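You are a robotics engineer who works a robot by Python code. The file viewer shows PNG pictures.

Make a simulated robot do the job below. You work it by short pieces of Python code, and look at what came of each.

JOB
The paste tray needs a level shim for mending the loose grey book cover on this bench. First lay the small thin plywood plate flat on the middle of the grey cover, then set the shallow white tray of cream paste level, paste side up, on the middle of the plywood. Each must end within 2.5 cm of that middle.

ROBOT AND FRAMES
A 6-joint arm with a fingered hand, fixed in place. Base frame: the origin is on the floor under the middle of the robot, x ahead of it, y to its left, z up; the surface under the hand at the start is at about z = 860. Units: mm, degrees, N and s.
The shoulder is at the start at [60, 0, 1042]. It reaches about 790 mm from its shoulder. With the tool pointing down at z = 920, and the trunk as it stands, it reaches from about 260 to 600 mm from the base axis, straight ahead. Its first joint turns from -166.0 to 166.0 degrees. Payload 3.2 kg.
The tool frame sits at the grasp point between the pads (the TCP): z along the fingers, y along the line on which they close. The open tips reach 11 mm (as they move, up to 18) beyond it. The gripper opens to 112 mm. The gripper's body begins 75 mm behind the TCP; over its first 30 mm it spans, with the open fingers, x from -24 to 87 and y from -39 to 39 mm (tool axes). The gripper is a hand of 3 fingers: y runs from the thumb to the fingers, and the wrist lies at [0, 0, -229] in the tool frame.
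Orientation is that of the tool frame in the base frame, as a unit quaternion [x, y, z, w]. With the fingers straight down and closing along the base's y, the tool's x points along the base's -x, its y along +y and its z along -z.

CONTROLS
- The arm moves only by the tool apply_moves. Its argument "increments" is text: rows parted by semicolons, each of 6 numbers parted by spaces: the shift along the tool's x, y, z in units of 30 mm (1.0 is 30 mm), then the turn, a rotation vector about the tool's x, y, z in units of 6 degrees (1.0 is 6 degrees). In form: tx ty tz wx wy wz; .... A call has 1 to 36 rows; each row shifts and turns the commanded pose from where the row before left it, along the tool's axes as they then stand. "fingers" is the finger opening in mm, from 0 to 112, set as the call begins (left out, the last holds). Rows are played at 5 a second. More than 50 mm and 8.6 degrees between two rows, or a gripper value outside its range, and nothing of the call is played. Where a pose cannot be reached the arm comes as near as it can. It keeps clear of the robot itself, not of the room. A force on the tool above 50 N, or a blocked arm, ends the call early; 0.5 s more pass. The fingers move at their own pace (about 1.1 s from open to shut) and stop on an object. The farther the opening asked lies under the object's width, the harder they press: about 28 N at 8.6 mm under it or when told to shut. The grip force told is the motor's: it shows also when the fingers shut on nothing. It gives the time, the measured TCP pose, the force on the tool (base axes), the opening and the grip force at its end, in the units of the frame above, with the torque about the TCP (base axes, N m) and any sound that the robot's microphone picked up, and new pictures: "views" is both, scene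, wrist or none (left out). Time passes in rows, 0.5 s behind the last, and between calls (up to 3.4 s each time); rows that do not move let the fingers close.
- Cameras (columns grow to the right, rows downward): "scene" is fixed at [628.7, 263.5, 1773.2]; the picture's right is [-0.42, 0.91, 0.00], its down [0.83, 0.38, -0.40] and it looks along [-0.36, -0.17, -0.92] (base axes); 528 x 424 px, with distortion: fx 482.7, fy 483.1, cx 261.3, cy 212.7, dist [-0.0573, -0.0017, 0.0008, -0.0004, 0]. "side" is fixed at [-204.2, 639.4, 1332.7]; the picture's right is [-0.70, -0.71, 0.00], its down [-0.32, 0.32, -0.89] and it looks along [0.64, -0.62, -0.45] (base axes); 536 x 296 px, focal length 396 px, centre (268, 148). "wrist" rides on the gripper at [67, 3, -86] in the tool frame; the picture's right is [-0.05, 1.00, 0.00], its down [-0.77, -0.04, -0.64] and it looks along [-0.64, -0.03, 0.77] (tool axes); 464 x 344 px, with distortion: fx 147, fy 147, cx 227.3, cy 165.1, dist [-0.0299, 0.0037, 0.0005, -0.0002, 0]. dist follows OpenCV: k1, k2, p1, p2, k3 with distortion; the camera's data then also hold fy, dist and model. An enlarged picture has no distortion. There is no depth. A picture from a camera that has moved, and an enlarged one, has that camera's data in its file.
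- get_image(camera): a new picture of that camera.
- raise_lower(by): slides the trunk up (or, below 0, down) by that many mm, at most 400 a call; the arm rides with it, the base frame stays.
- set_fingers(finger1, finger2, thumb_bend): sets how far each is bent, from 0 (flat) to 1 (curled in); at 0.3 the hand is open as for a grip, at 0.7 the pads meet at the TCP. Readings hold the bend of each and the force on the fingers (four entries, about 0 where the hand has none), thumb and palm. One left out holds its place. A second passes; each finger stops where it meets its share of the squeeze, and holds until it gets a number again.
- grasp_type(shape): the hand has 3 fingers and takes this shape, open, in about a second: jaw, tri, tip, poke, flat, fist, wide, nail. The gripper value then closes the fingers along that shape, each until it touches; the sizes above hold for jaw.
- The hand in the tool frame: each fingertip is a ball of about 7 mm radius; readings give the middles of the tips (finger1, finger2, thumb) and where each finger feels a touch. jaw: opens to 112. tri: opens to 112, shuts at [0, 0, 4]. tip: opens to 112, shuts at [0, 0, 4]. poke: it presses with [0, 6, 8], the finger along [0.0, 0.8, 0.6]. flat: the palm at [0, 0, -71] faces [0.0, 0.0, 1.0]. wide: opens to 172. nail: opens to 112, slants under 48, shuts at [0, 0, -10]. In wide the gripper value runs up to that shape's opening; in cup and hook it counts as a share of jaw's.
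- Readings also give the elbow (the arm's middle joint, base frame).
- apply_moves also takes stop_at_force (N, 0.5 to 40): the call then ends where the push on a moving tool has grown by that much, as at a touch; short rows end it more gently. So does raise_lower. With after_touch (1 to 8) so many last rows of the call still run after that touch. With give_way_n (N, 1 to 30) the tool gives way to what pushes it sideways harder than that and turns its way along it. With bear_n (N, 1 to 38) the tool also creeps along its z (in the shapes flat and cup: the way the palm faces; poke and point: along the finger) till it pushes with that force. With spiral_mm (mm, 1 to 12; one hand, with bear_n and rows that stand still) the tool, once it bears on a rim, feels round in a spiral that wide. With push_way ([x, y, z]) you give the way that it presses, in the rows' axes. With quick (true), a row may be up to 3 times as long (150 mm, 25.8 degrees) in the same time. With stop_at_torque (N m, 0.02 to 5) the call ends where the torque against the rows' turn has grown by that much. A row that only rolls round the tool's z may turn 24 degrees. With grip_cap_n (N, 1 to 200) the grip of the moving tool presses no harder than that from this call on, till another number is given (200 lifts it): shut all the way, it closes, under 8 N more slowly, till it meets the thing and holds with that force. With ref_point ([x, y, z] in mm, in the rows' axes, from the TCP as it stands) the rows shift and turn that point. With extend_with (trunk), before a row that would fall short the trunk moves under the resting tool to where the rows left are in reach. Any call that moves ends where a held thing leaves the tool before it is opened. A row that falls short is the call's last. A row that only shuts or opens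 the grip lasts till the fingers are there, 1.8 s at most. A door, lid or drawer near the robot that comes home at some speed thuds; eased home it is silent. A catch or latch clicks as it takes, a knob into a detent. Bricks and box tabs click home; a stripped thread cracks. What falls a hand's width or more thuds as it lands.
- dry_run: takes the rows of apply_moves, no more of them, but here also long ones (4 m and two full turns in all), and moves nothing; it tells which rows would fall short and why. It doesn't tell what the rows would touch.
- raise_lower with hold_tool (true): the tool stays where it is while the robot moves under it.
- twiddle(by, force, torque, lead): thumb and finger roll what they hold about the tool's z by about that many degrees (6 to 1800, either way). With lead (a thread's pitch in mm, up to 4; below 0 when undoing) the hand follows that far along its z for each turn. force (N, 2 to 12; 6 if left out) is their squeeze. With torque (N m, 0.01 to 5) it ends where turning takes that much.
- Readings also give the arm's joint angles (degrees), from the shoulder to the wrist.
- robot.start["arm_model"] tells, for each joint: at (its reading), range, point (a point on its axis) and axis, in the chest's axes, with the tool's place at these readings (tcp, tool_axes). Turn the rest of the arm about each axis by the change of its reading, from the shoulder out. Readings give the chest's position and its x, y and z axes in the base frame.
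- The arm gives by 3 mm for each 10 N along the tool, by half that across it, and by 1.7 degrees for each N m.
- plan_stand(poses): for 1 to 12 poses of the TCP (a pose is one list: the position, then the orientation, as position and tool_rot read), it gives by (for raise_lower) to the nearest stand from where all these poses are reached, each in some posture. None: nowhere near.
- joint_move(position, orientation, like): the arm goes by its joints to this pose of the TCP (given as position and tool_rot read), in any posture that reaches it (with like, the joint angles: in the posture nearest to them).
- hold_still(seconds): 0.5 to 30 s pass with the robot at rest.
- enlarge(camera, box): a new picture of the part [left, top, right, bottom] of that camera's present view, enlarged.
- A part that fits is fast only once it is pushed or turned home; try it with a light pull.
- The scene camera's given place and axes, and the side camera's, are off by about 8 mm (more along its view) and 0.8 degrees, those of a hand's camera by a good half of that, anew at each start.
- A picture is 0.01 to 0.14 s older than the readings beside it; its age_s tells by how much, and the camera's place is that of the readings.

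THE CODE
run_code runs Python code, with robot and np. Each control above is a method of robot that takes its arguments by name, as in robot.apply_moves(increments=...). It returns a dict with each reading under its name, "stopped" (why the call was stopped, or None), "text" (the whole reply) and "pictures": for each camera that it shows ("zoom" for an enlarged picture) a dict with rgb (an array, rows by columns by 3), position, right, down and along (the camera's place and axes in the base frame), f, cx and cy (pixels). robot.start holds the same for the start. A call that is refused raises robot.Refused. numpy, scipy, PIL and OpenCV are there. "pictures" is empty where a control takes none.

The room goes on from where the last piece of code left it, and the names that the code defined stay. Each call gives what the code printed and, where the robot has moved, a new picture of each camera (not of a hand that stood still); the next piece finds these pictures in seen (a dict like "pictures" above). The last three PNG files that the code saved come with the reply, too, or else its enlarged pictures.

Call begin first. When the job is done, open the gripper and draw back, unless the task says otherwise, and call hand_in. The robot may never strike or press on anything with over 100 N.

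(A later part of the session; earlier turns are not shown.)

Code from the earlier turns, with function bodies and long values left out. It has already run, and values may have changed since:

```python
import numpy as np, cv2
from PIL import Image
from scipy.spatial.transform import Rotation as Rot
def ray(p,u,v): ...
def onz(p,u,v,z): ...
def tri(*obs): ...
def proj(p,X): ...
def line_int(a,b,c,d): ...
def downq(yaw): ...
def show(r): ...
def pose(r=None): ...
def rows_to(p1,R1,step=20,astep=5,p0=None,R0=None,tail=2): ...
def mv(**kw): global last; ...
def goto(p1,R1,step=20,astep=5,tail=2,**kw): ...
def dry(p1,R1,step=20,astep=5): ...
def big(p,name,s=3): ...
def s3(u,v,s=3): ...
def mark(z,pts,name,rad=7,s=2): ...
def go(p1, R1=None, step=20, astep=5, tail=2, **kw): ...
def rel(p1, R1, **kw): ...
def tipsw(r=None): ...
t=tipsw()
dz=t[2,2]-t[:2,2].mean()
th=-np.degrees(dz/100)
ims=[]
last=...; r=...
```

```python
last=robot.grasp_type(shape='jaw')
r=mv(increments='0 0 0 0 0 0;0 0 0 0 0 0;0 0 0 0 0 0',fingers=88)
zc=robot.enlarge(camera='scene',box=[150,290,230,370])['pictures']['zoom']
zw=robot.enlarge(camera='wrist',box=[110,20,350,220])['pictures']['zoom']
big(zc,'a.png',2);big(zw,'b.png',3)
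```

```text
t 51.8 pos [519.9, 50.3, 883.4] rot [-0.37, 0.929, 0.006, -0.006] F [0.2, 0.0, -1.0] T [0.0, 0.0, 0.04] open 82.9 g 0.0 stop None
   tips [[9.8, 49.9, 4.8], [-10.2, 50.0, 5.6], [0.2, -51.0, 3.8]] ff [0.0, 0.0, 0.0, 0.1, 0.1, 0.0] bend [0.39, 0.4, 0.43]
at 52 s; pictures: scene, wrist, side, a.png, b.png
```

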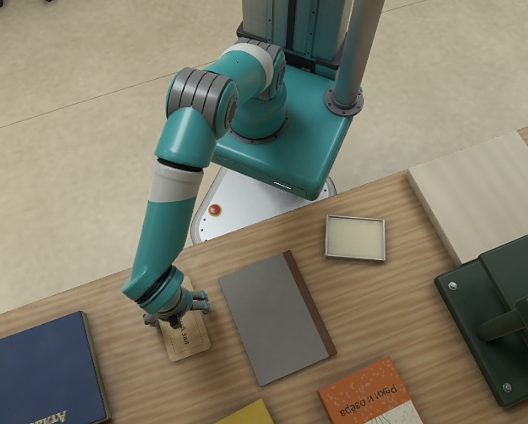

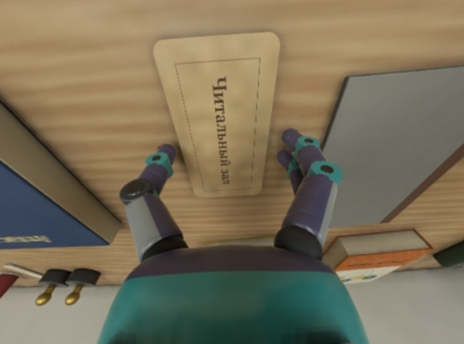

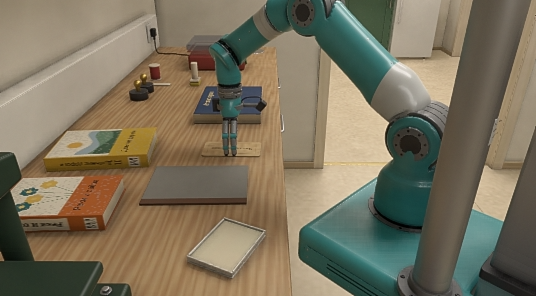

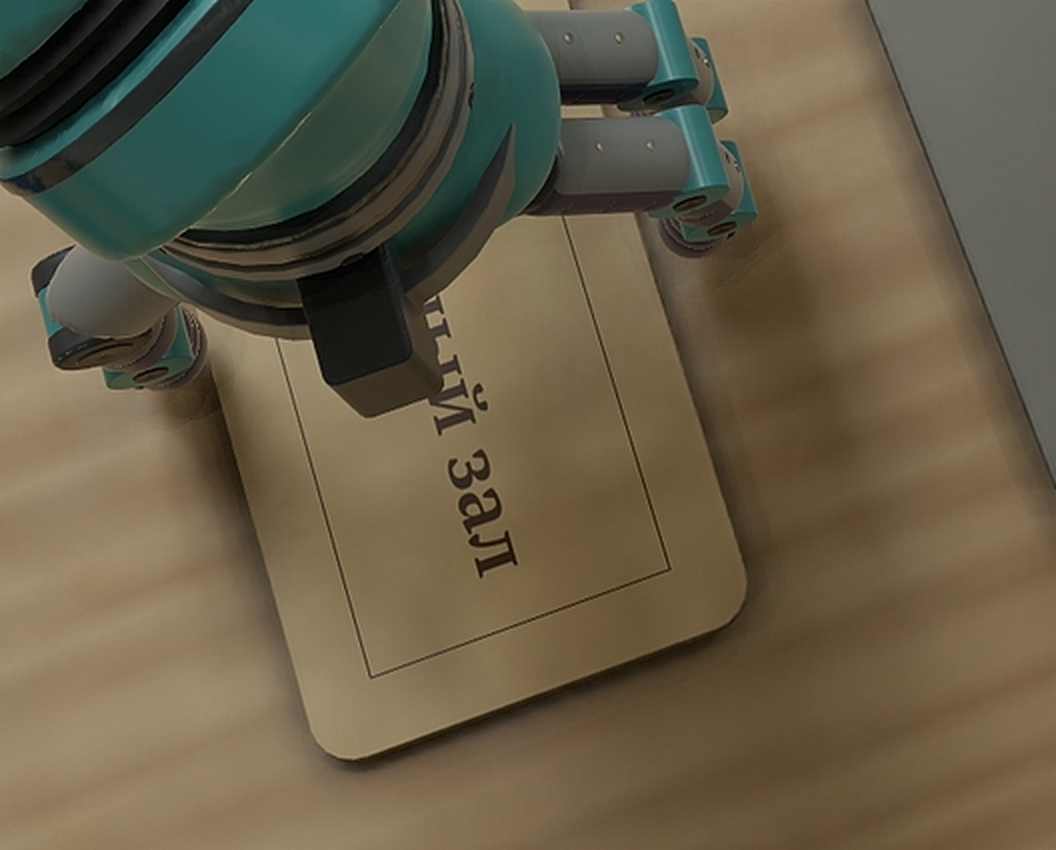

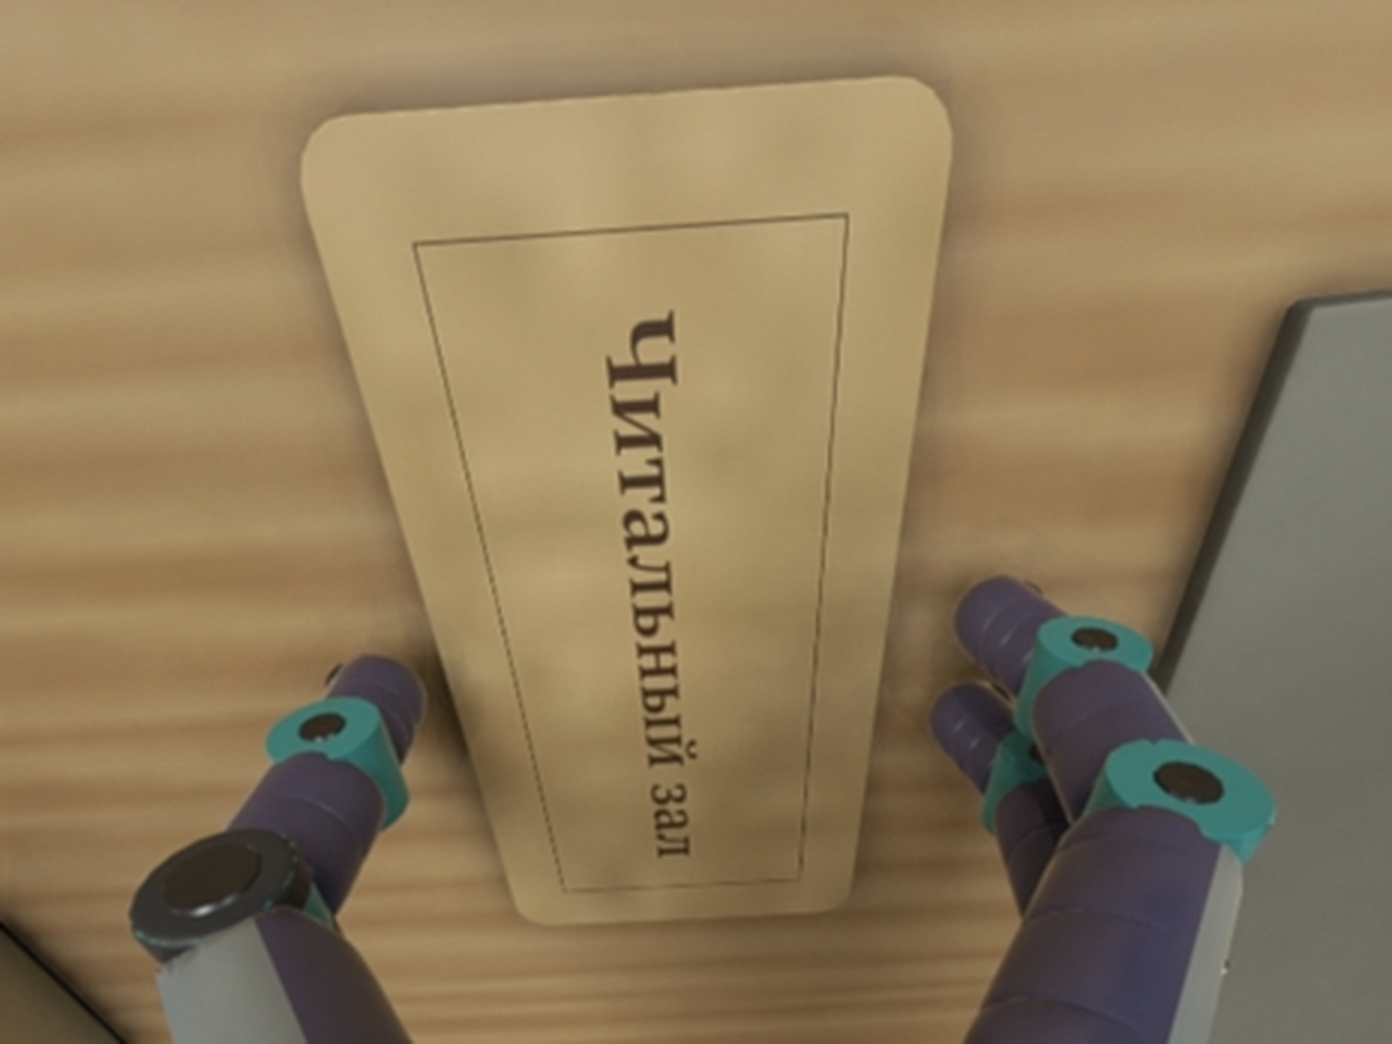

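```python
q=np.array([onz(zc,*s3(*uv,2),862.5) for uv in [(565,218),(670,569),(371,677),(277,340)]]);print(q)
d=(q[1]-q[0])+(q[2]-q[3]);d/=np.linalg.norm(d);ang=np.degrees(np.arctan2(d[1],d[0]))
pc=(q[1]+q[2])/2-d*61.7;print(pc,ang)
qw=np.array([onz(zw,*s3(*uv,3),862.5) for uv in [(415,245),(848,214),(800,879),(565,891)]]);print(qw,qw.mean(0),np.degrees(np.arctan2(*(qw[2]+qw[3]-qw[0]-qw[1])[[1,0]])))
Rp=downq(ang)*Rot.from_euler('x',-0.4,degrees=True)
r=rel([pc[0],pc[1],876],Rp,step=4)
print(tipsw())
r=mv(increments=';'.join(['0 0 0.033 0 0 0']*12),stop_at_force=5)
print(r['text']);print(tipsw())
zw=robot.enlarge(camera='wrist',box=[140,100,320,200])['pictures']['zoom']
```

```text
[[504.   63.9 862.5]
 [550.9 109.6 862.5]
 [589.   70.8 862.5]
 [544.8  27.4 862.5]]
[525.8  47.  862.5] 44.39925209425068
[[496.4 -13.6 862.5]
 [460.3  23.9 862.5]
 [544.8 104.4 862.5]
 [580.8  67.3 862.5]] [520.6  45.5 862.5] 43.69288853956714
t 52.9 pos [527.0, 45.2, 875.7] rot [-0.377, 0.926, 0.002, -0.002] F [0.3, 1.2, 0.4] T [0.03, 0.0, -0.01] open 86.5 g 0.0 stop None
   tips [[10.2, 49.7, 4.0], [-9.7, 50.4, 4.1], [0.3, -52.8, 4.3]] ff [0.0, 0.0, 0.1, 0.0, 0.1, 0.0] bend [0.39, 0.39, 0.39]
[[485.   73.7 872. ]
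 [498.7  88.1 871.8]
 [563.6   7.2 871.1]]
t 55.1 pos [526.8, 47.5, 871.0] rot [-0.377, 0.926, 0.002, -0.001] F [0.1, -0.3, 1.2] T [-0.02, -0.01, 0.01] open 86.5 g 0.0 stop stopped in row 8: the force on the tool changed by as much as was asked; the commanded pose now lies on the row's line, as far along as the tool got
   tips [[10.2, 51.2, 3.9], [-9.7, 50.4, 4.1], [0.3, -52.8, 4.3]] ff [0.0, 0.3, 0.1, 0.0, 0.3, 0.0] bend [0.39, 0.39, 0.39]
time: 55.1
position: [526.8, 47.5, 871.0]
tool_rot: [-0.377, 0.926, 0.002, -0.001]
wrist_force: [0.1, -0.3, 1.2]
wrist_torque: [-0.02, -0.01, 0.01]
opening: 86.5
grasp_force: 0.0
shape: jaw
bend: [0.39, 0.39, 0.39]
finger forces: [0.0, 0.3, 0.1, 0.0, 0.3, 0.0]
fingertips: [[10.2, 51.2, 3.9], [-9.7, 50.4, 4.1], [0.3, -52.8, 4.3]]
touch: [-, [-11.1, 54.0, 10.5], [-0.6, -51.6, 10.6]]
joint angles: [-5.8, 46.3, 0.0, 78.7, -17.4, 64.7, -146.2]
elbow: [297.4, 25.1, 1223.1]
joints allow a turn about the tool's z of: [310.0, -20.0]
trunk travel left (down, up): [-525.0, 65.0]
chest position: [0.2, -0.5, 1042.7]
chest axes: [[1.0, 0.0, 0.0001], [0.0, 1.0, -0.0001], [-0.0001, 0.0001, 1.0]]
stopped in row 8: the force on the tool changed by as much as was asked; the commanded pose now lies on the row's line, as far along as the tool got
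[[483.7  77.  867.3]
 [498.5  90.4 867.1]
 [563.5   9.5 866.5]]
at 55 s; pictures: scene, wrist, side, 090_zoom.png
```

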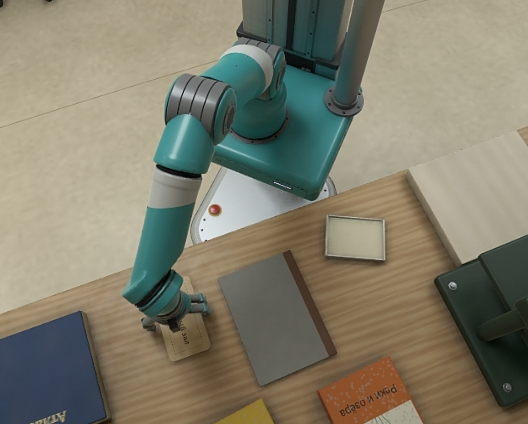

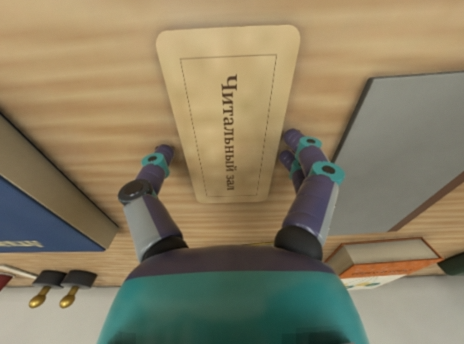

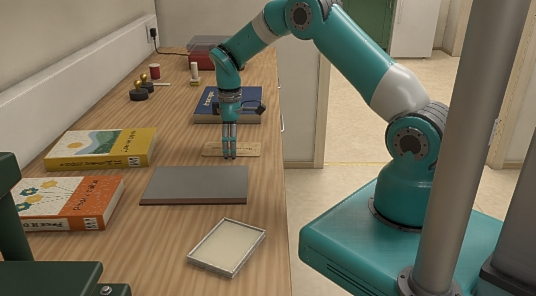

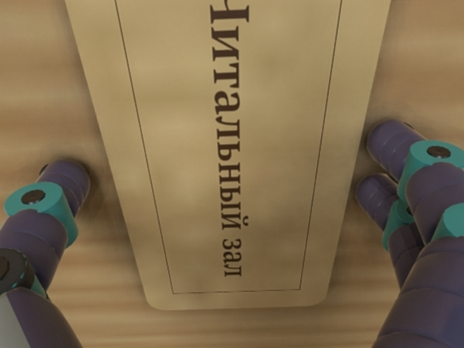

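```python
Z0='0 0 0 0 0 0'
def st(r): print('   touch',r.get('touch'),'mean',r.get('mean force'),'tipz',tipsw(r)[:,2])
r=mv(increments='0 0 0.04 0 0 0;'+';'.join([Z0]*3));st(r)
for op in (81,77,74):
    r=mv(increments=';'.join([Z0]*4),fingers=op,grip_cap_n=6);st(r)
zs=robot.enlarge(camera='side',box=[198,135,266,170])['pictures']['zoom']
zw=robot.enlarge(camera='wrist',box=[140,100,320,200])['pictures']['zoom']
```

```text
t 56.0 pos [526.9, 47.4, 871.0] rot [-0.377, 0.926, 0.001, -0.001] F [-0.6, -0.1, 2.9] T [0.03, 0.02, 0.03] open 87.2 g 0.0 stop None
   tips [[10.2, 51.2, 3.9], [-9.7, 50.4, 4.1], [-0.2, -51.0, 2.9]] ff [0.6, 0.8, 0.1, 0.0, 1.2, 0.1] bend [0.39, 0.39, 0.39]
   touch [[8.8, 54.9, 10.9], [-9.5, 53.9, 11.1], [-2.2, -55.5, 11.0]] mean [0.24, -0.34, 3.12] tipz [867.2 867.  868. ]
t 57.5 pos [526.6, 47.7, 871.5] rot [-0.377, 0.926, 0.002, -0.001] F [0.8, 0.4, 3.5] T [0.04, 0.02, 0.0] open 76.3 g 1.2 stop None
   tips [[10.0, 45.6, 3.9], [-10.4, 45.7, 3.9], [0.1, -44.7, 3.9]] ff [1.7, 1.8, 0.0, 0.0, 1.8, 0.1] bend [0.43, 0.43, 0.43]
   touch [[9.4, 44.7, 10.3], [-9.5, 45.0, 9.7], [-0.1, -43.6, 7.8]] mean [0.01, -0.15, 3.9] tipz [867.8 867.8 867.4]
t 58.6 pos [526.9, 47.4, 871.3] rot [-0.377, 0.926, 0.002, -0.001] F [0.8, 0.2, 3.1] T [0.04, 0.06, -0.01] open 76.8 g 0.1 stop None
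   tips [[10.4, 46.5, 4.0], [-10.4, 45.7, 3.9], [-0.1, -46.1, 3.8]] ff [1.0, 1.6, 0.0, 0.0, 1.0, 0.0] bend [0.42, 0.42, 0.42]
   touch [[8.9, 45.8, 11.7], [-10.4, 47.1, 10.9], [-1.1, -48.5, 10.2]] mean [0.3, 0.01, 3.42] tipz [867.5 867.6 867.3]
t 59.9 pos [526.6, 47.7, 871.4] rot [-0.377, 0.926, 0.002, -0.001] F [0.4, -0.7, 4.5] T [0.06, 0.04, 0.01] open 73.6 g 1.8 stop None
   tips [[10.0, 44.1, 4.0], [-10.0, 43.7, 3.5], [0.1, -44.8, 2.2]] ff [2.2, 2.5, 0.1, 0.1, 2.8, 0.1] bend [0.43, 0.43, 0.44]
   touch [[9.9, 42.4, 8.6], [-10.0, 43.0, 9.8], [-0.1, -40.3, 6.6]] mean [0.1, 0.08, 4.15] tipz [867.6 868.1 869. ]
at 60 s; pictures: scene, wrist, side, 096_zoom.png, 097_zoom.png
```

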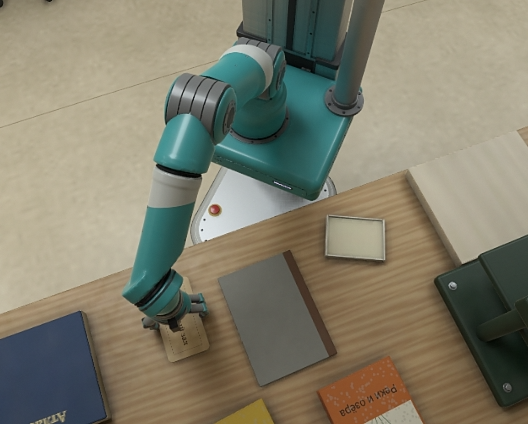

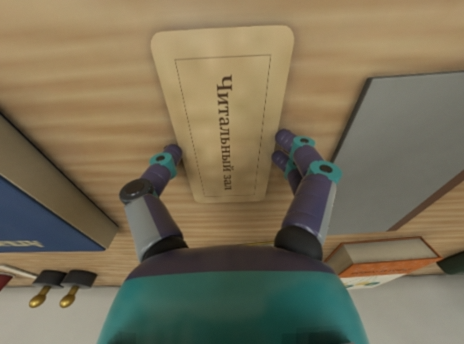

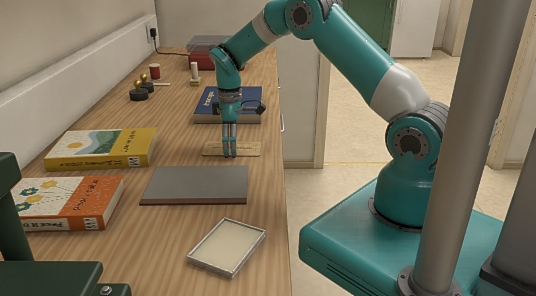

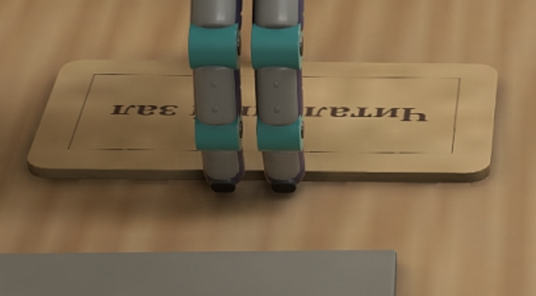

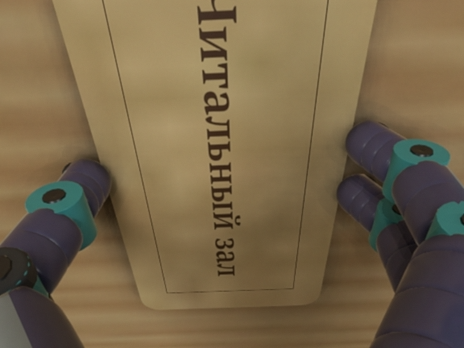

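```python
r=mv(increments=';'.join(['0 0 -0.02 0 0 0']*3+[Z0]*2));st(r)
r=mv(increments=';'.join(['0 0 -0.03 0 0 0']*5+[Z0]*2));st(r)
zs=robot.enlarge(camera='side',box=[198,135,266,170])['pictures']['zoom']
zw=robot.enlarge(camera='wrist',box=[140,100,320,200])['pictures']['zoom']
```

```text
t 61.1 pos [527.4, 47.2, 872.0] rot [-0.377, 0.926, 0.002, -0.001] F [-0.1, 0.9, 0.5] T [0.02, -0.02, 0.0] open 73.9 g 0.4 stop None
   tips [[10.0, 44.4, 4.1], [-10.2, 45.1, 2.9], [0.1, -44.8, 2.2]] ff [0.6, 0.7, 0.0, 0.1, 1.1, 0.1] bend [0.43, 0.43, 0.43]
   touch [[10.4, 39.8, 8.4], [-10.0, 39.8, 8.0], [-0.5, -39.5, 6.7]] mean [-0.09, 0.17, 0.95] tipz [868.1 869.3 869.6]
t 62.6 pos [527.5, 46.8, 874.9] rot [-0.377, 0.926, 0.001, -0.001] F [0.8, 0.4, -0.8] T [-0.01, 0.0, 0.0] open 73.3 g 0.1 stop stopped in row 6: the held thing left the tool; the commanded pose is now the measured one
   tips [[9.6, 43.7, 3.6], [-10.0, 42.2, 4.4], [0.1, -44.8, 2.2]] ff [0.0, 0.1, 0.0, 0.0, 0.0, 0.0] bend [0.43, 0.44, 0.44]
   touch None mean None tipz [871.4 870.6 872.6]
at 63 s; pictures: scene, wrist, side, 101_zoom.png, 102_zoom.png
```

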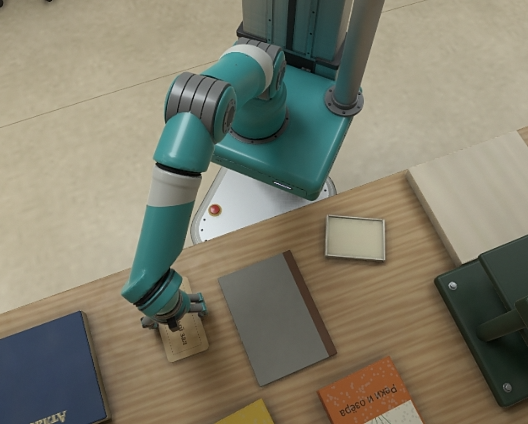

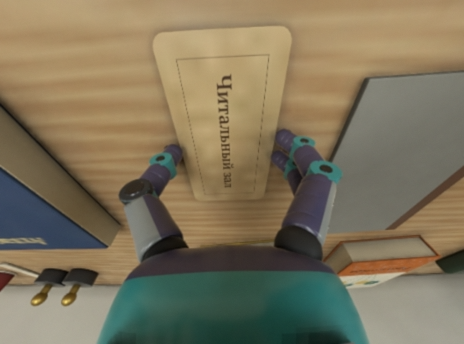

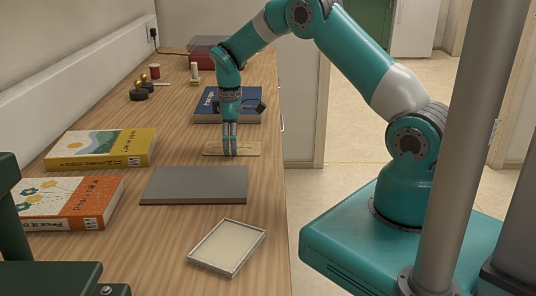

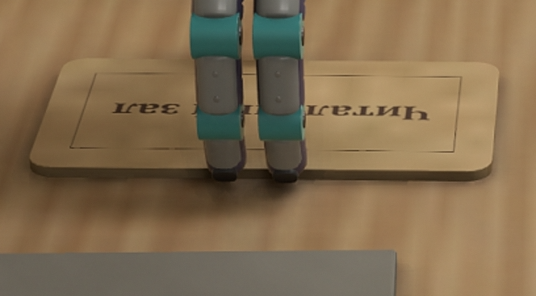

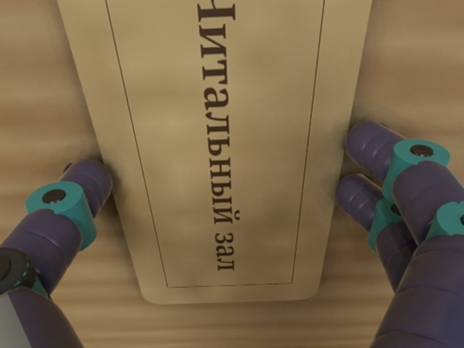

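```python
ze=robot.enlarge(camera='scene',box=[110,240,230,300])['pictures']['zoom']
r=mv(increments=';'.join(['0 0 0.03 0 0 0']*8),stop_at_force=3);st(r)
r=mv(increments=';'.join(['0 0 0.02 0 0 0']*1+[Z0]*3));st(r)
w0=robot.enlarge(camera='wrist',box=[110,10,350,220])['pictures']['zoom']
r=mv(increments=';'.join(['0.1 0 0 0 0 0']*7+[Z0]*2));st(r)
w1=robot.enlarge(camera='wrist',box=[110,10,350,220])['pictures']['zoom']
Image.fromarray(np.hstack([w0['rgb'],w1['rgb']])).save('a.png');big(ze,'b.png',2)
```

```text
t 64.5 pos [527.1, 46.5, 872.5] rot [-0.377, 0.926, 0.001, -0.001] F [-0.2, 0.1, 2.2] T [-0.03, -0.02, 0.01] open 76.6 g 0.0 stop stopped in row 7: the force on the tool changed by as much as was asked; the commanded pose now lies on the row's line, as far along as the tool got
   tips [[9.7, 44.6, 5.1], [-10.1, 44.9, 4.4], [-0.1, -45.6, 3.9]] ff [0.6, 0.5, 0.0, 0.1, 1.5, 0.1] bend [0.43, 0.43, 0.43]
   touch [[10.0, 39.4, 7.3], [-10.0, 38.7, 8.3], [0.3, -40.5, 8.4]] mean None tipz [867.5 868.2 868.5]
t 65.4 pos [527.0, 46.5, 872.3] rot [-0.377, 0.926, 0.001, -0.001] F [0.1, 0.3, 2.7] T [-0.02, 0.0, 0.02] open 74.7 g 0.1 stop None
   tips [[9.2, 43.8, 3.6], [-10.1, 44.9, 4.4], [0.5, -44.5, 4.2]] ff [1.0, 0.9, 0.0, 0.0, 2.3, 0.0] bend [0.43, 0.43, 0.43]
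   touch [[10.7, 39.2, 7.2], [-9.6, 39.5, 8.3], [-0.7, -40.9, 8.2]] mean [0.22, -0.15, 2.15] tipz [868.8 868.  868. ]
t 67.5 pos [511.9, 31.8, 871.0] rot [-0.377, 0.926, 0.001, -0.001] F [0.9, 1.1, 4.1] T [0.01, 0.01, 0.0] open 73.7 g 0.0 stop None
   tips [[9.2, 43.8, 3.6], [-10.3, 43.5, 4.4], [0.1, -44.4, 2.4]] ff [1.6, 1.5, 0.0, 0.0, 3.0, 0.0] bend [0.44, 0.44, 0.44]
   touch [[9.5, 40.2, 8.2], [-10.2, 39.7, 8.0], [-0.4, -40.0, 7.3]] mean [0.96, 1.0, 3.19] tipz [867.5 866.7 868.5]
at 68 s; pictures: scene, wrist, side, a.png, b.png
```

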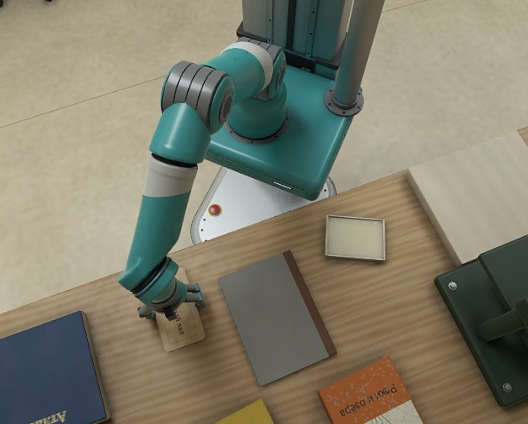

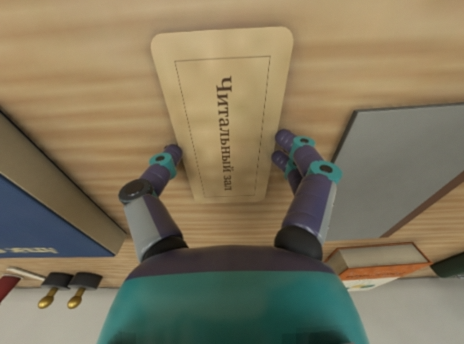

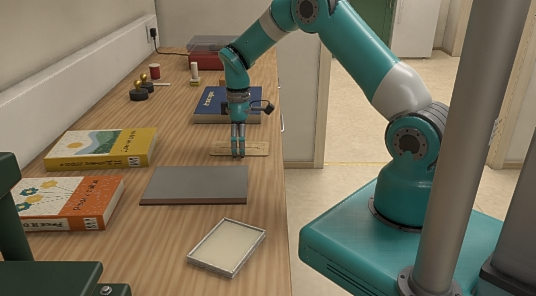

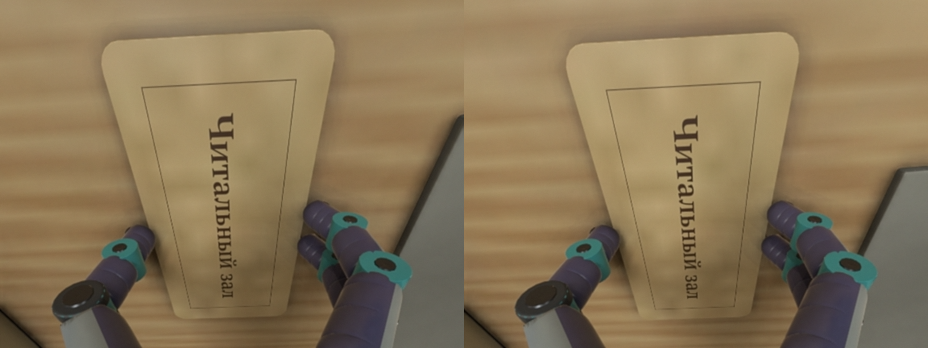

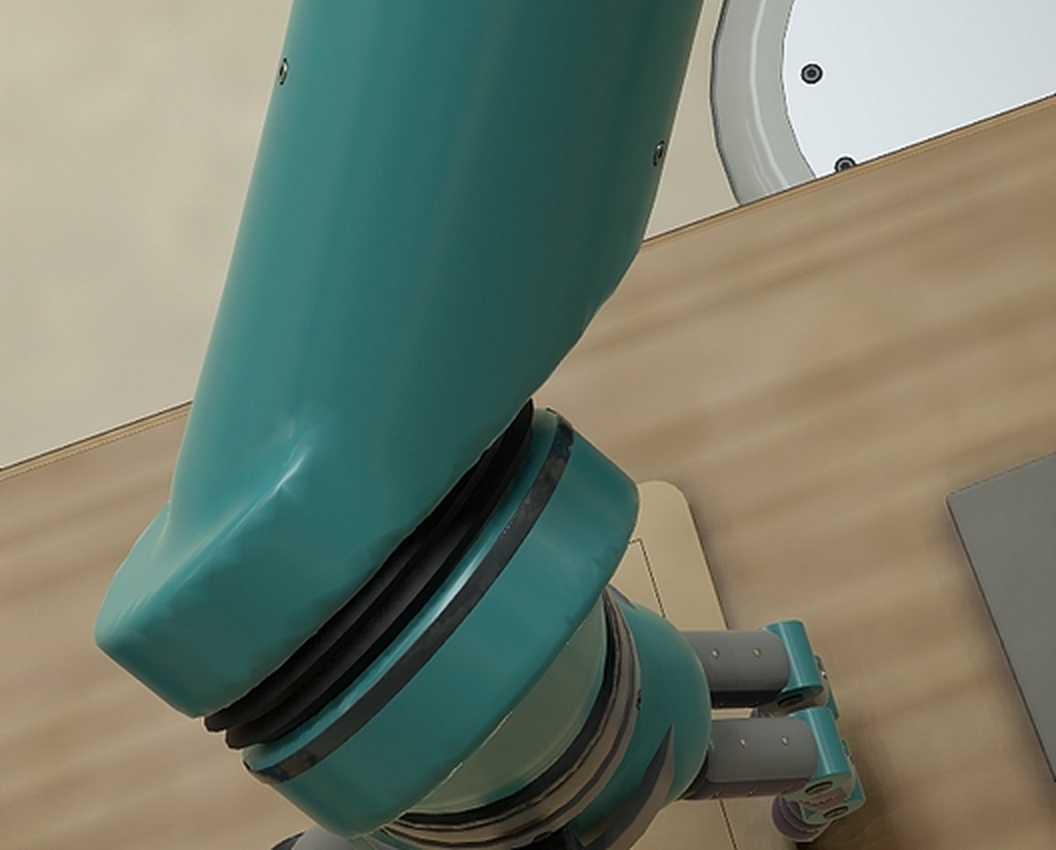

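```python
E=np.array([onz(ze,*s3(*uv,2),859.5) for uv in [(0,469),(190,403),(645,240),(1055,94)]]);print(E)
u=E[-1]-E[0];u/=np.linalg.norm(u);nrm=np.array([u[1],-u[0],0]);print(nrm*100,E@nrm)
e0=(E@nrm).mean()
pp,RR=pose();print('TCP from edge',pp@nrm-e0)
n=int(round((pp@nrm-e0-45)/4.5));print(n)
r=mv(increments=';'.join(['0.15 0 0 0 0 0']*n+[Z0]*2));st(r)
pp,RR=pose();print('TCP from edge',pp@nrm-e0)
w1=robot.enlarge(camera='wrist',box=[110,10,350,220])['pictures']['zoom']
zs=robot.enlarge(camera='side',box=[220,125,310,175])['pictures']['zoom']
zc=robot.enlarge(camera='scene',box=[120,240,230,340])['pictures']['zoom']
```

```text
[[ 510.6 -118.9  859.5]
 [ 479.5  -88.2  859.5]
 [ 402.3  -13.5  859.5]
 [ 330.8   56.   859.5]]
[69.7 71.7  0. ] [270.9 271.2 270.9 270.9]
TCP from edge 108.82833613622807
14
t 70.8 pos [468.2, -9.2, 872.7] rot [-0.377, 0.926, 0.001, -0.001] F [0.4, 0.0, 3.2] T [-0.05, -0.04, -0.02] open 73.0 g 0.0 stop None
   tips [[9.5, 43.1, 3.8], [-9.2, 43.0, 4.5], [0.1, -44.5, 3.8]] ff [0.8, 0.8, 0.1, 0.0, 2.5, 0.0] bend [0.44, 0.44, 0.44]
   touch [[9.6, 39.6, 9.2], [-9.7, 39.8, 8.7], [0.2, -41.2, 7.5]] mean [0.71, 0.91, 3.5] tipz [869.  868.3 868.8]
TCP from edge 48.96777341192228
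at 71 s; pictures: scene, wrist, side, 112_zoom.png, 113_zoom.png, 114_zoom.png
```

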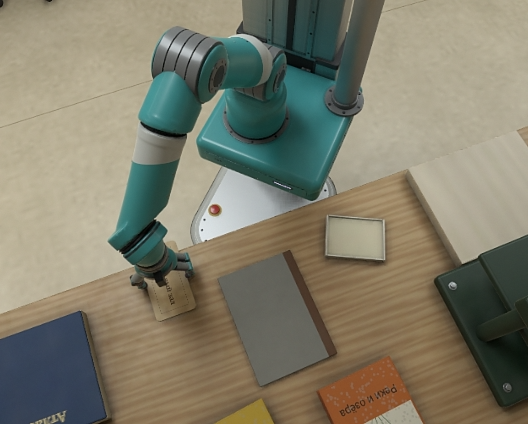

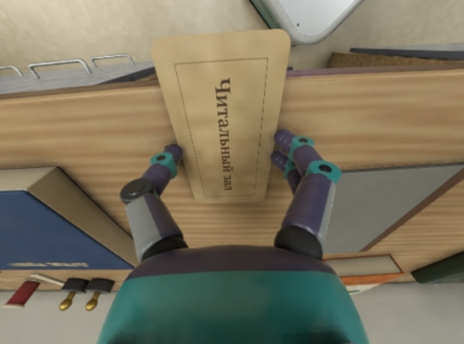

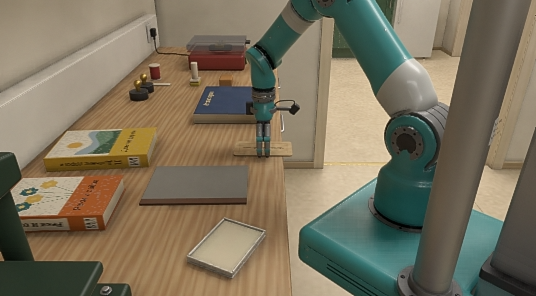

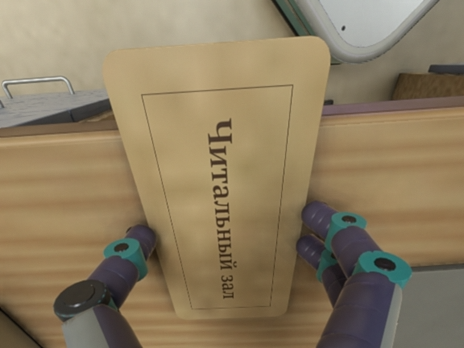

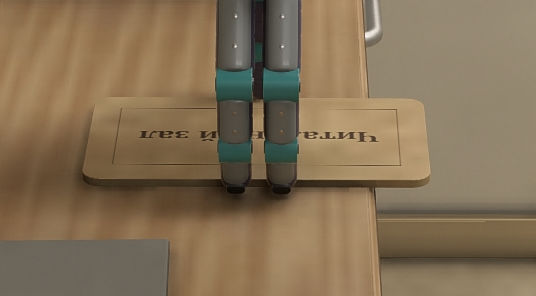

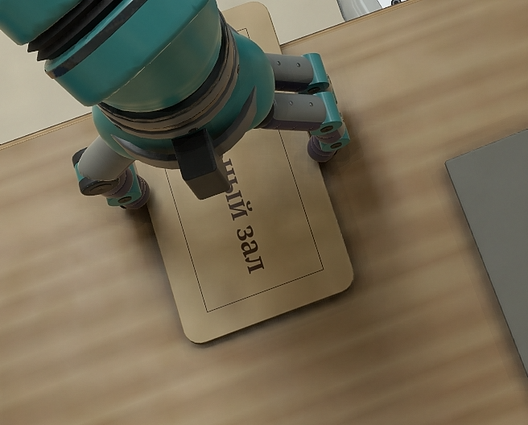

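```python
r=mv(increments=';'.join(['0.1067 0 0 0 0 0']*10+[Z0]*2));st(r)
pp,RR=pose();print('TCP from edge',pp@nrm-e0)
w1=robot.enlarge(camera='wrist',box=[110,10,350,220])['pictures']['zoom']
zs=robot.enlarge(camera='side',box=[230,125,320,175])['pictures']['zoom']
zc=robot.enlarge(camera='scene',box=[110,215,220,315])['pictures']['zoom']
```

```text
t 73.7 pos [444.3, -33.2, 872.2] rot [-0.377, 0.926, 0.002, -0.002] F [-0.1, 0.3, 2.2] T [-0.04, -0.04, 0.01] open 72.0 g 0.0 stop None
   tips [[9.5, 43.1, 3.8], [-9.2, 43.0, 4.5], [-0.1, -44.8, 2.7]] ff [0.6, 0.7, 0.0, 0.0, 1.8, 0.0] bend [0.44, 0.44, 0.43]
   touch [[9.6, 39.0, 7.4], [-10.3, 39.1, 8.3], [0.3, -42.1, 7.9]] mean [0.43, 0.48, 2.34] tipz [868.6 867.9 869.3]
TCP from edge 15.09951191264048
at 74 s; pictures: scene, wrist, side, 117_zoom.png, 118_zoom.png, 119_zoom.png
```

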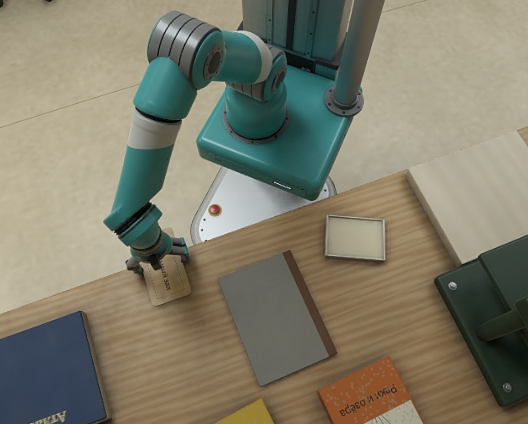

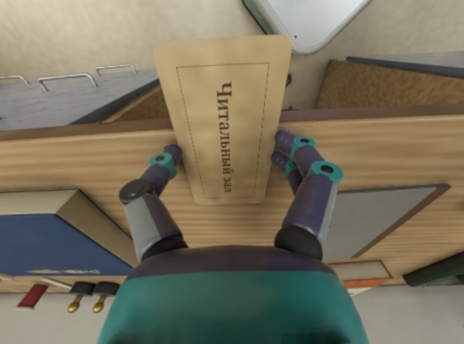

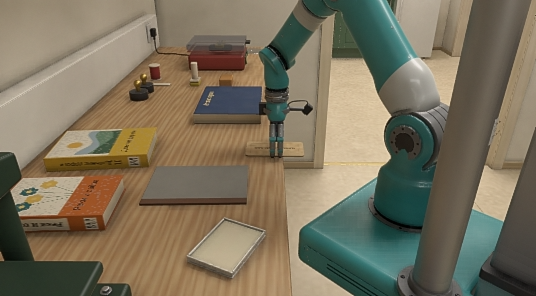

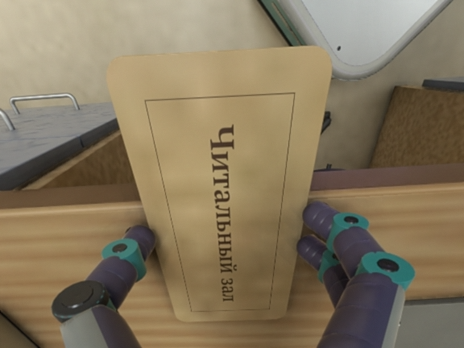

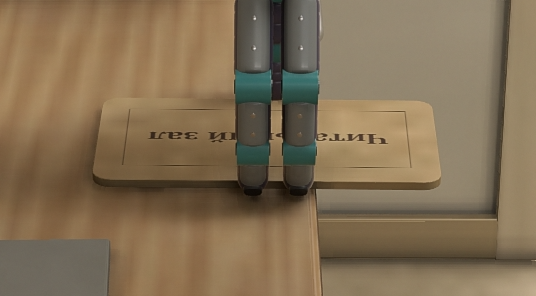

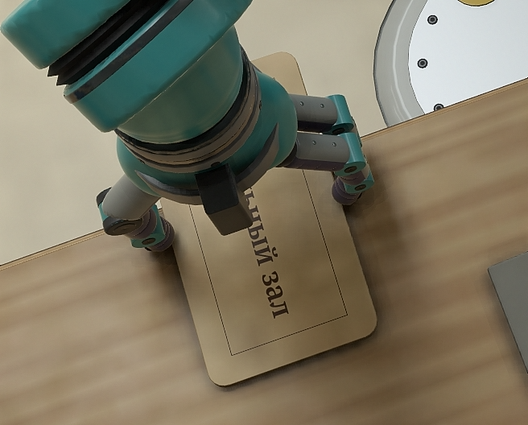

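```python
r=mv(increments='0 0 -0.1 0 0 0;0 0 -0.15 0 0 0;'+Z0)
r=mv(increments='0 0 -0.1 0 0 0;'+';'.join([Z0]*3),fingers=96)
zc=robot.enlarge(camera='scene',box=[110,215,220,315])['pictures']['zoom']
pp,RR=pose()
ax=np.array([np.cos(np.radians(ang)),np.sin(np.radians(ang)),0])
s=pp@nrm-e0+21
tgt=pp-ax*s; tgt[2]=880
r=rel(tgt,Rp,step=8)
print('TCP from edge',pose()[0]@nrm-e0)
w1=robot.enlarge(camera='wrist',box=[110,60,350,240])['pictures']['zoom']
zs=robot.enlarge(camera='side',box=[240,125,320,170])['pictures']['zoom']
zc=robot.enlarge(camera='scene',box=[110,215,220,315])['pictures']['zoom']
```

```text
t 74.3 pos [444.6, -33.7, 878.1] rot [-0.377, 0.926, 0.002, -0.002] F [-0.2, -0.3, 0.6] T [0.0, -0.01, 0.04] open 73.1 g 0.1 stop None
   tips [[9.5, 43.1, 3.8], [-9.2, 43.0, 4.5], [-0.2, -44.0, 4.1]] ff [0.0, 0.0, 0.2, 0.1, 0.1, 0.0] bend [0.44, 0.44, 0.44]
t 75.2 pos [443.3, -32.9, 882.2] rot [-0.377, 0.926, 0.002, -0.002] F [0.3, 0.1, -0.4] T [0.03, 0.0, -0.02] open 94.5 g 0.0 stop None
   tips [[9.9, 54.1, 4.7], [-9.6, 54.4, 5.3], [-0.1, -55.3, 4.0]] ff [0.0, 0.1, 0.0, 0.0, 0.1, 0.0] bend [0.36, 0.36, 0.37]
t 76.7 pos [417.0, -58.2, 880.0] rot [-0.377, 0.926, 0.002, -0.002] F [-0.1, 0.1, 0.4] T [-0.02, 0.02, 0.03] open 94.7 g 0.1 stop None
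   tips [[9.9, 54.1, 4.7], [-9.6, 54.4, 5.3], [-0.6, -54.9, 3.3]] ff [0.0, 0.0, 0.0, 0.1, 0.0, 0.0] bend [0.36, 0.36, 0.37]
TCP from edge -21.856729901752743
at 77 s; pictures: scene, wrist, side, 125_zoom.png, 126_zoom.png, 127_zoom.png
```

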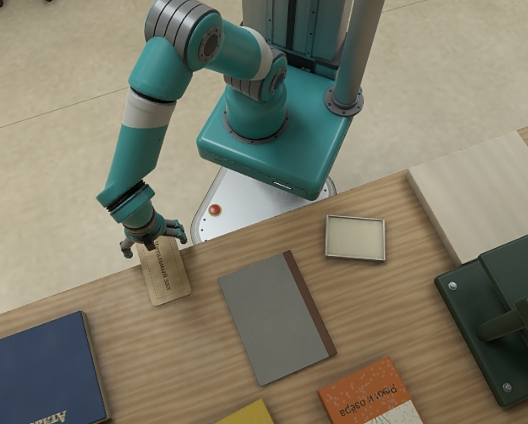

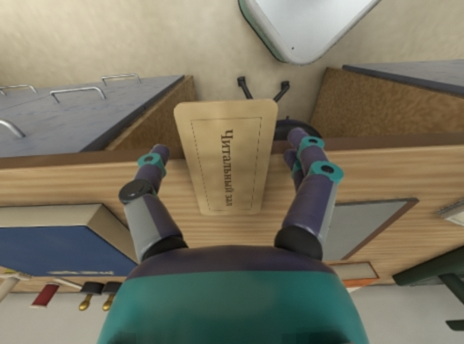

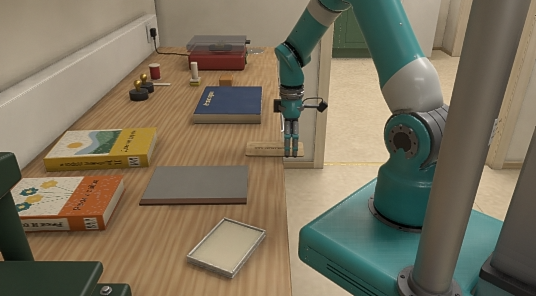

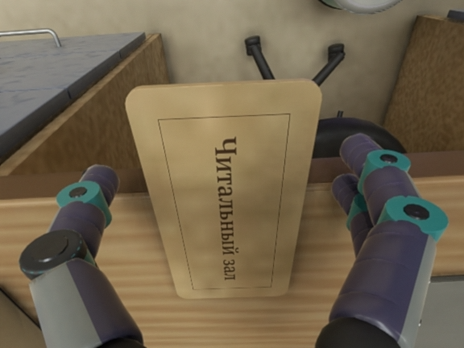

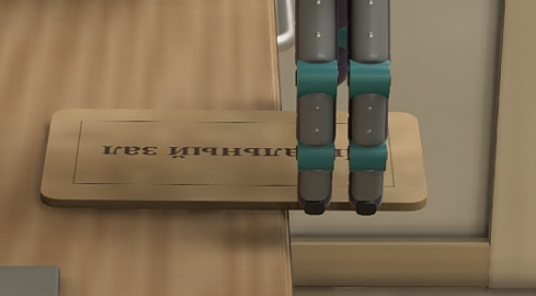

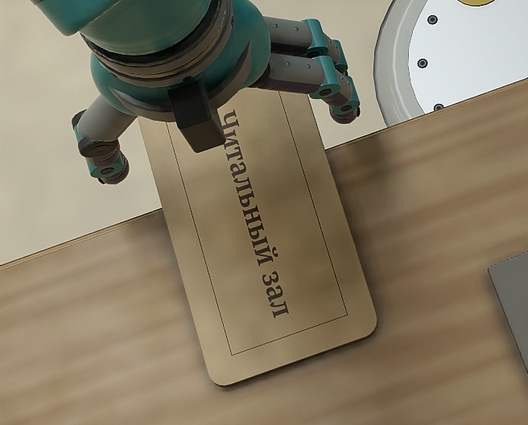

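```python
pp,RR=pose()
r=rel([pp[0]+0.8,pp[1]+0.8,865.5],Rp,step=2,stop_at_force=3);st(r)
r=mv(increments=';'.join([Z0]*4),fingers=86);st(r)
print('TCP from edge',pose()[0]@nrm-e0)
w1=robot.enlarge(camera='wrist',box=[130,90,330,220])['pictures']['zoom']
zs=robot.enlarge(camera='side',box=[255,135,315,168])['pictures']['zoom']
zc=robot.enlarge(camera='scene',box=[115,220,205,290])['pictures']['zoom']
```

```text
t 78.9 pos [418.5, -59.2, 865.3] rot [-0.376, 0.926, 0.001, -0.003] F [1.3, 0.6, 0.0] T [-0.01, -0.01, 0.0] open 94.7 g 0.1 stop None
   tips [[9.9, 54.1, 4.7], [-9.6, 54.4, 5.3], [-0.6, -54.9, 3.3]] ff [0.1, 0.0, 0.0, 0.0, 0.1, 0.0] bend [0.36, 0.36, 0.37]
   touch None mean [-0.06, 0.18, -0.04] tipz [860.9 860.2 861.8]
t 80.7 pos [418.6, -59.2, 865.4] rot [-0.376, 0.926, 0.001, -0.001] F [-0.7, -0.3, 0.6] T [0.0, 0.03, 0.01] open 84.4 g 0.1 stop None
   tips [[9.6, 49.8, 3.3], [-10.1, 50.1, 3.6], [0.2, -49.7, 3.3]] ff [0.0, 0.0, 0.0, 0.1, 0.0, 0.0] bend [0.39, 0.39, 0.4]
   touch None mean [0.07, 0.04, 0.19] tipz [862.2 861.9 862. ]
TCP from edge -21.457425462670585
at 81 s; pictures: scene, wrist, side, 131_zoom.png, 132_zoom.png, 133_zoom.png
```

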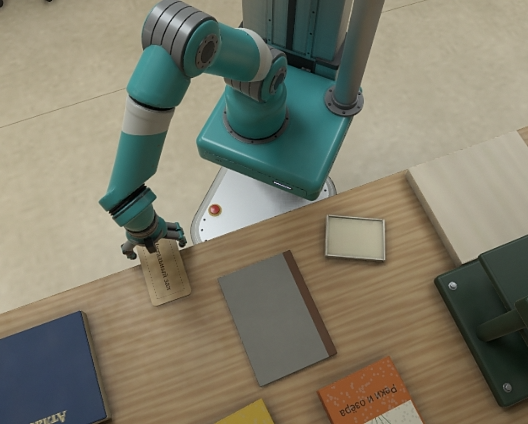

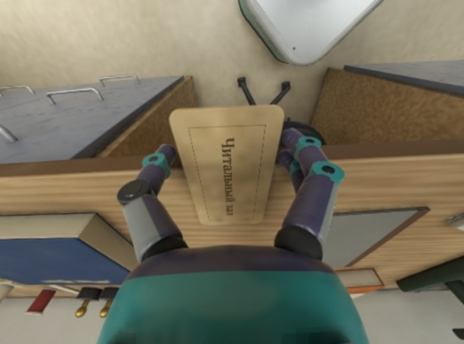

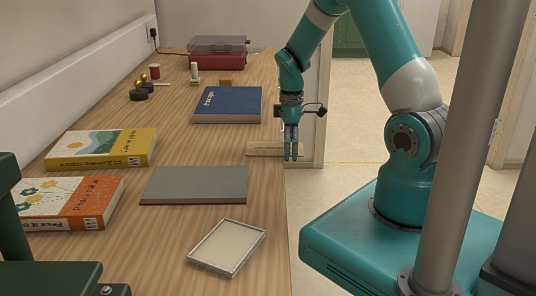

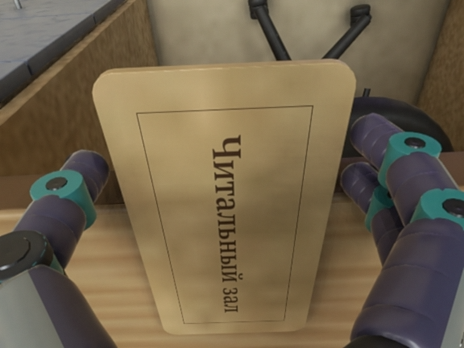

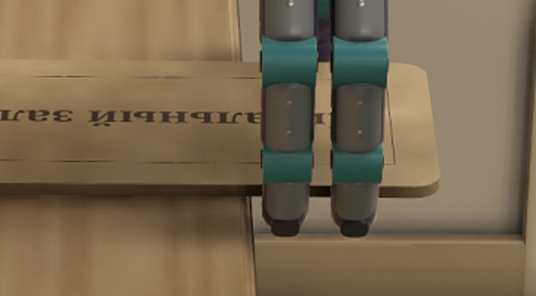

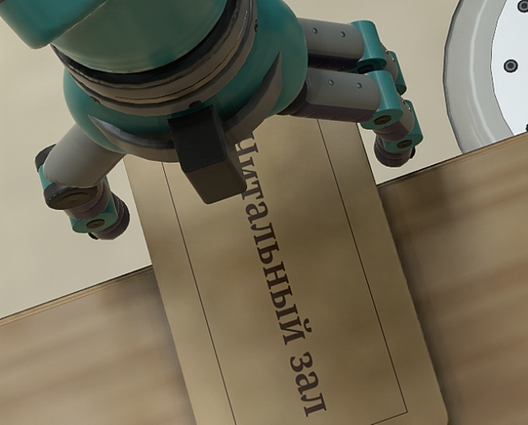

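```python
r=mv(increments=';'.join([Z0]*4),fingers=76,grip_cap_n=5);st(r)
r=mv(increments=';'.join([Z0]*6),fingers=68,grip_cap_n=10);st(r)
w1=robot.enlarge(camera='wrist',box=[130,90,330,230])['pictures']['zoom']
zs=robot.enlarge(camera='side',box=[240,128,315,168])['pictures']['zoom']
```

```text
t 82.6 pos [418.6, -59.2, 865.3] rot [-0.376, 0.926, 0.001, -0.001] F [0.6, 0.1, 0.5] T [-0.01, -0.01, -0.02] open 75.9 g 1.1 stop None
   tips [[10.9, 45.1, 4.3], [-10.0, 44.7, 3.6], [0.2, -47.4, 3.2]] ff [0.9, 1.1, 0.1, 0.0, 1.9, 0.0] bend [0.43, 0.43, 0.43]
   touch [[10.6, 38.4, 5.0], [-9.0, 39.4, 3.7], [0.0, -40.8, 3.0]] mean [-0.11, 0.24, -0.09] tipz [861.1 861.8 862. ]
t 84.2 pos [418.6, -59.2, 865.3] rot [-0.376, 0.926, 0.001, -0.001] F [-1.5, -0.4, 0.1] T [0.01, 0.03, -0.05] open 75.1 g 10.2 stop None
   tips [[10.1, 44.2, 5.2], [-9.8, 44.1, 5.1], [-0.1, -45.7, 4.7]] ff [4.7, 4.6, 0.0, 0.1, 9.1, 0.1] bend [0.43, 0.43, 0.43]
   touch [[9.8, 39.1, 4.9], [-10.3, 39.4, 4.8], [-0.1, -40.5, 4.2]] mean [-0.2, -0.01, -0.09] tipz [860.2 860.3 860.5]
at 84 s; pictures: scene, wrist, side, 137_zoom.png, 138_zoom.png
```

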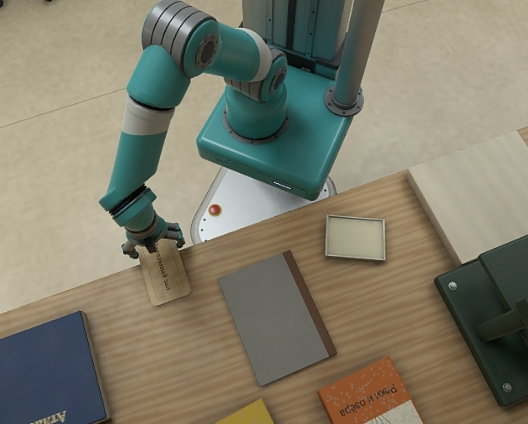

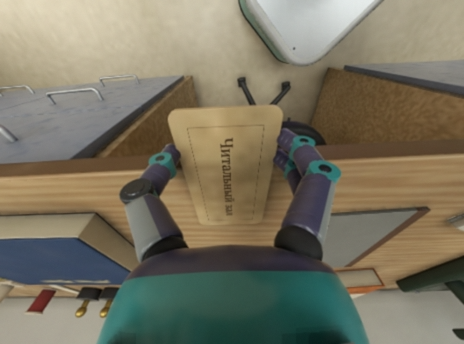

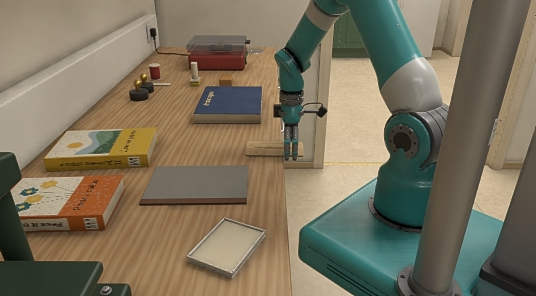

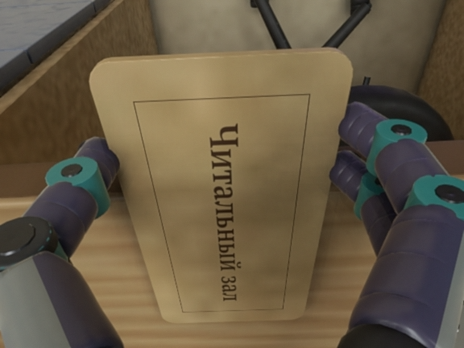

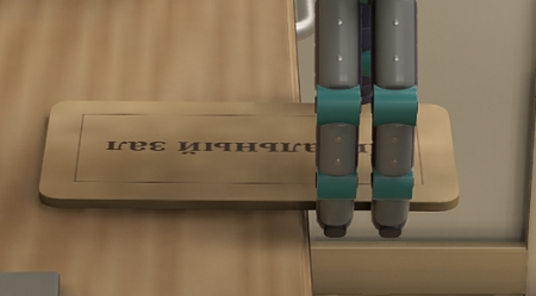

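```python
r=mv(increments=';'.join(['0 0 -0.067 0 0 0']*6+[Z0]*1));st(r)
w1=robot.enlarge(camera='wrist',box=[130,90,330,230])['pictures']['zoom']
zs=robot.enlarge(camera='side',box=[240,128,315,168])['pictures']['zoom']
```

```text
t 85.7 pos [419.2, -57.5, 877.2] rot [-0.376, 0.926, 0.0, -0.002] F [-0.2, 0.8, -0.8] T [0.0, 0.03, -0.03] open 74.9 g 9.9 stop None
   tips [[10.1, 44.2, 5.2], [-9.8, 44.1, 5.1], [-0.1, -45.7, 4.7]] ff [4.6, 4.7, 0.0, 0.1, 9.2, 0.0] bend [0.43, 0.43, 0.43]
   touch [[9.3, 39.1, 4.7], [-10.2, 38.5, 5.3], [0.3, -41.0, 4.1]] mean None tipz [872.1 872.1 872.4]
at 86 s; pictures: scene, wrist, side, 141_zoom.png, 142_zoom.png
```

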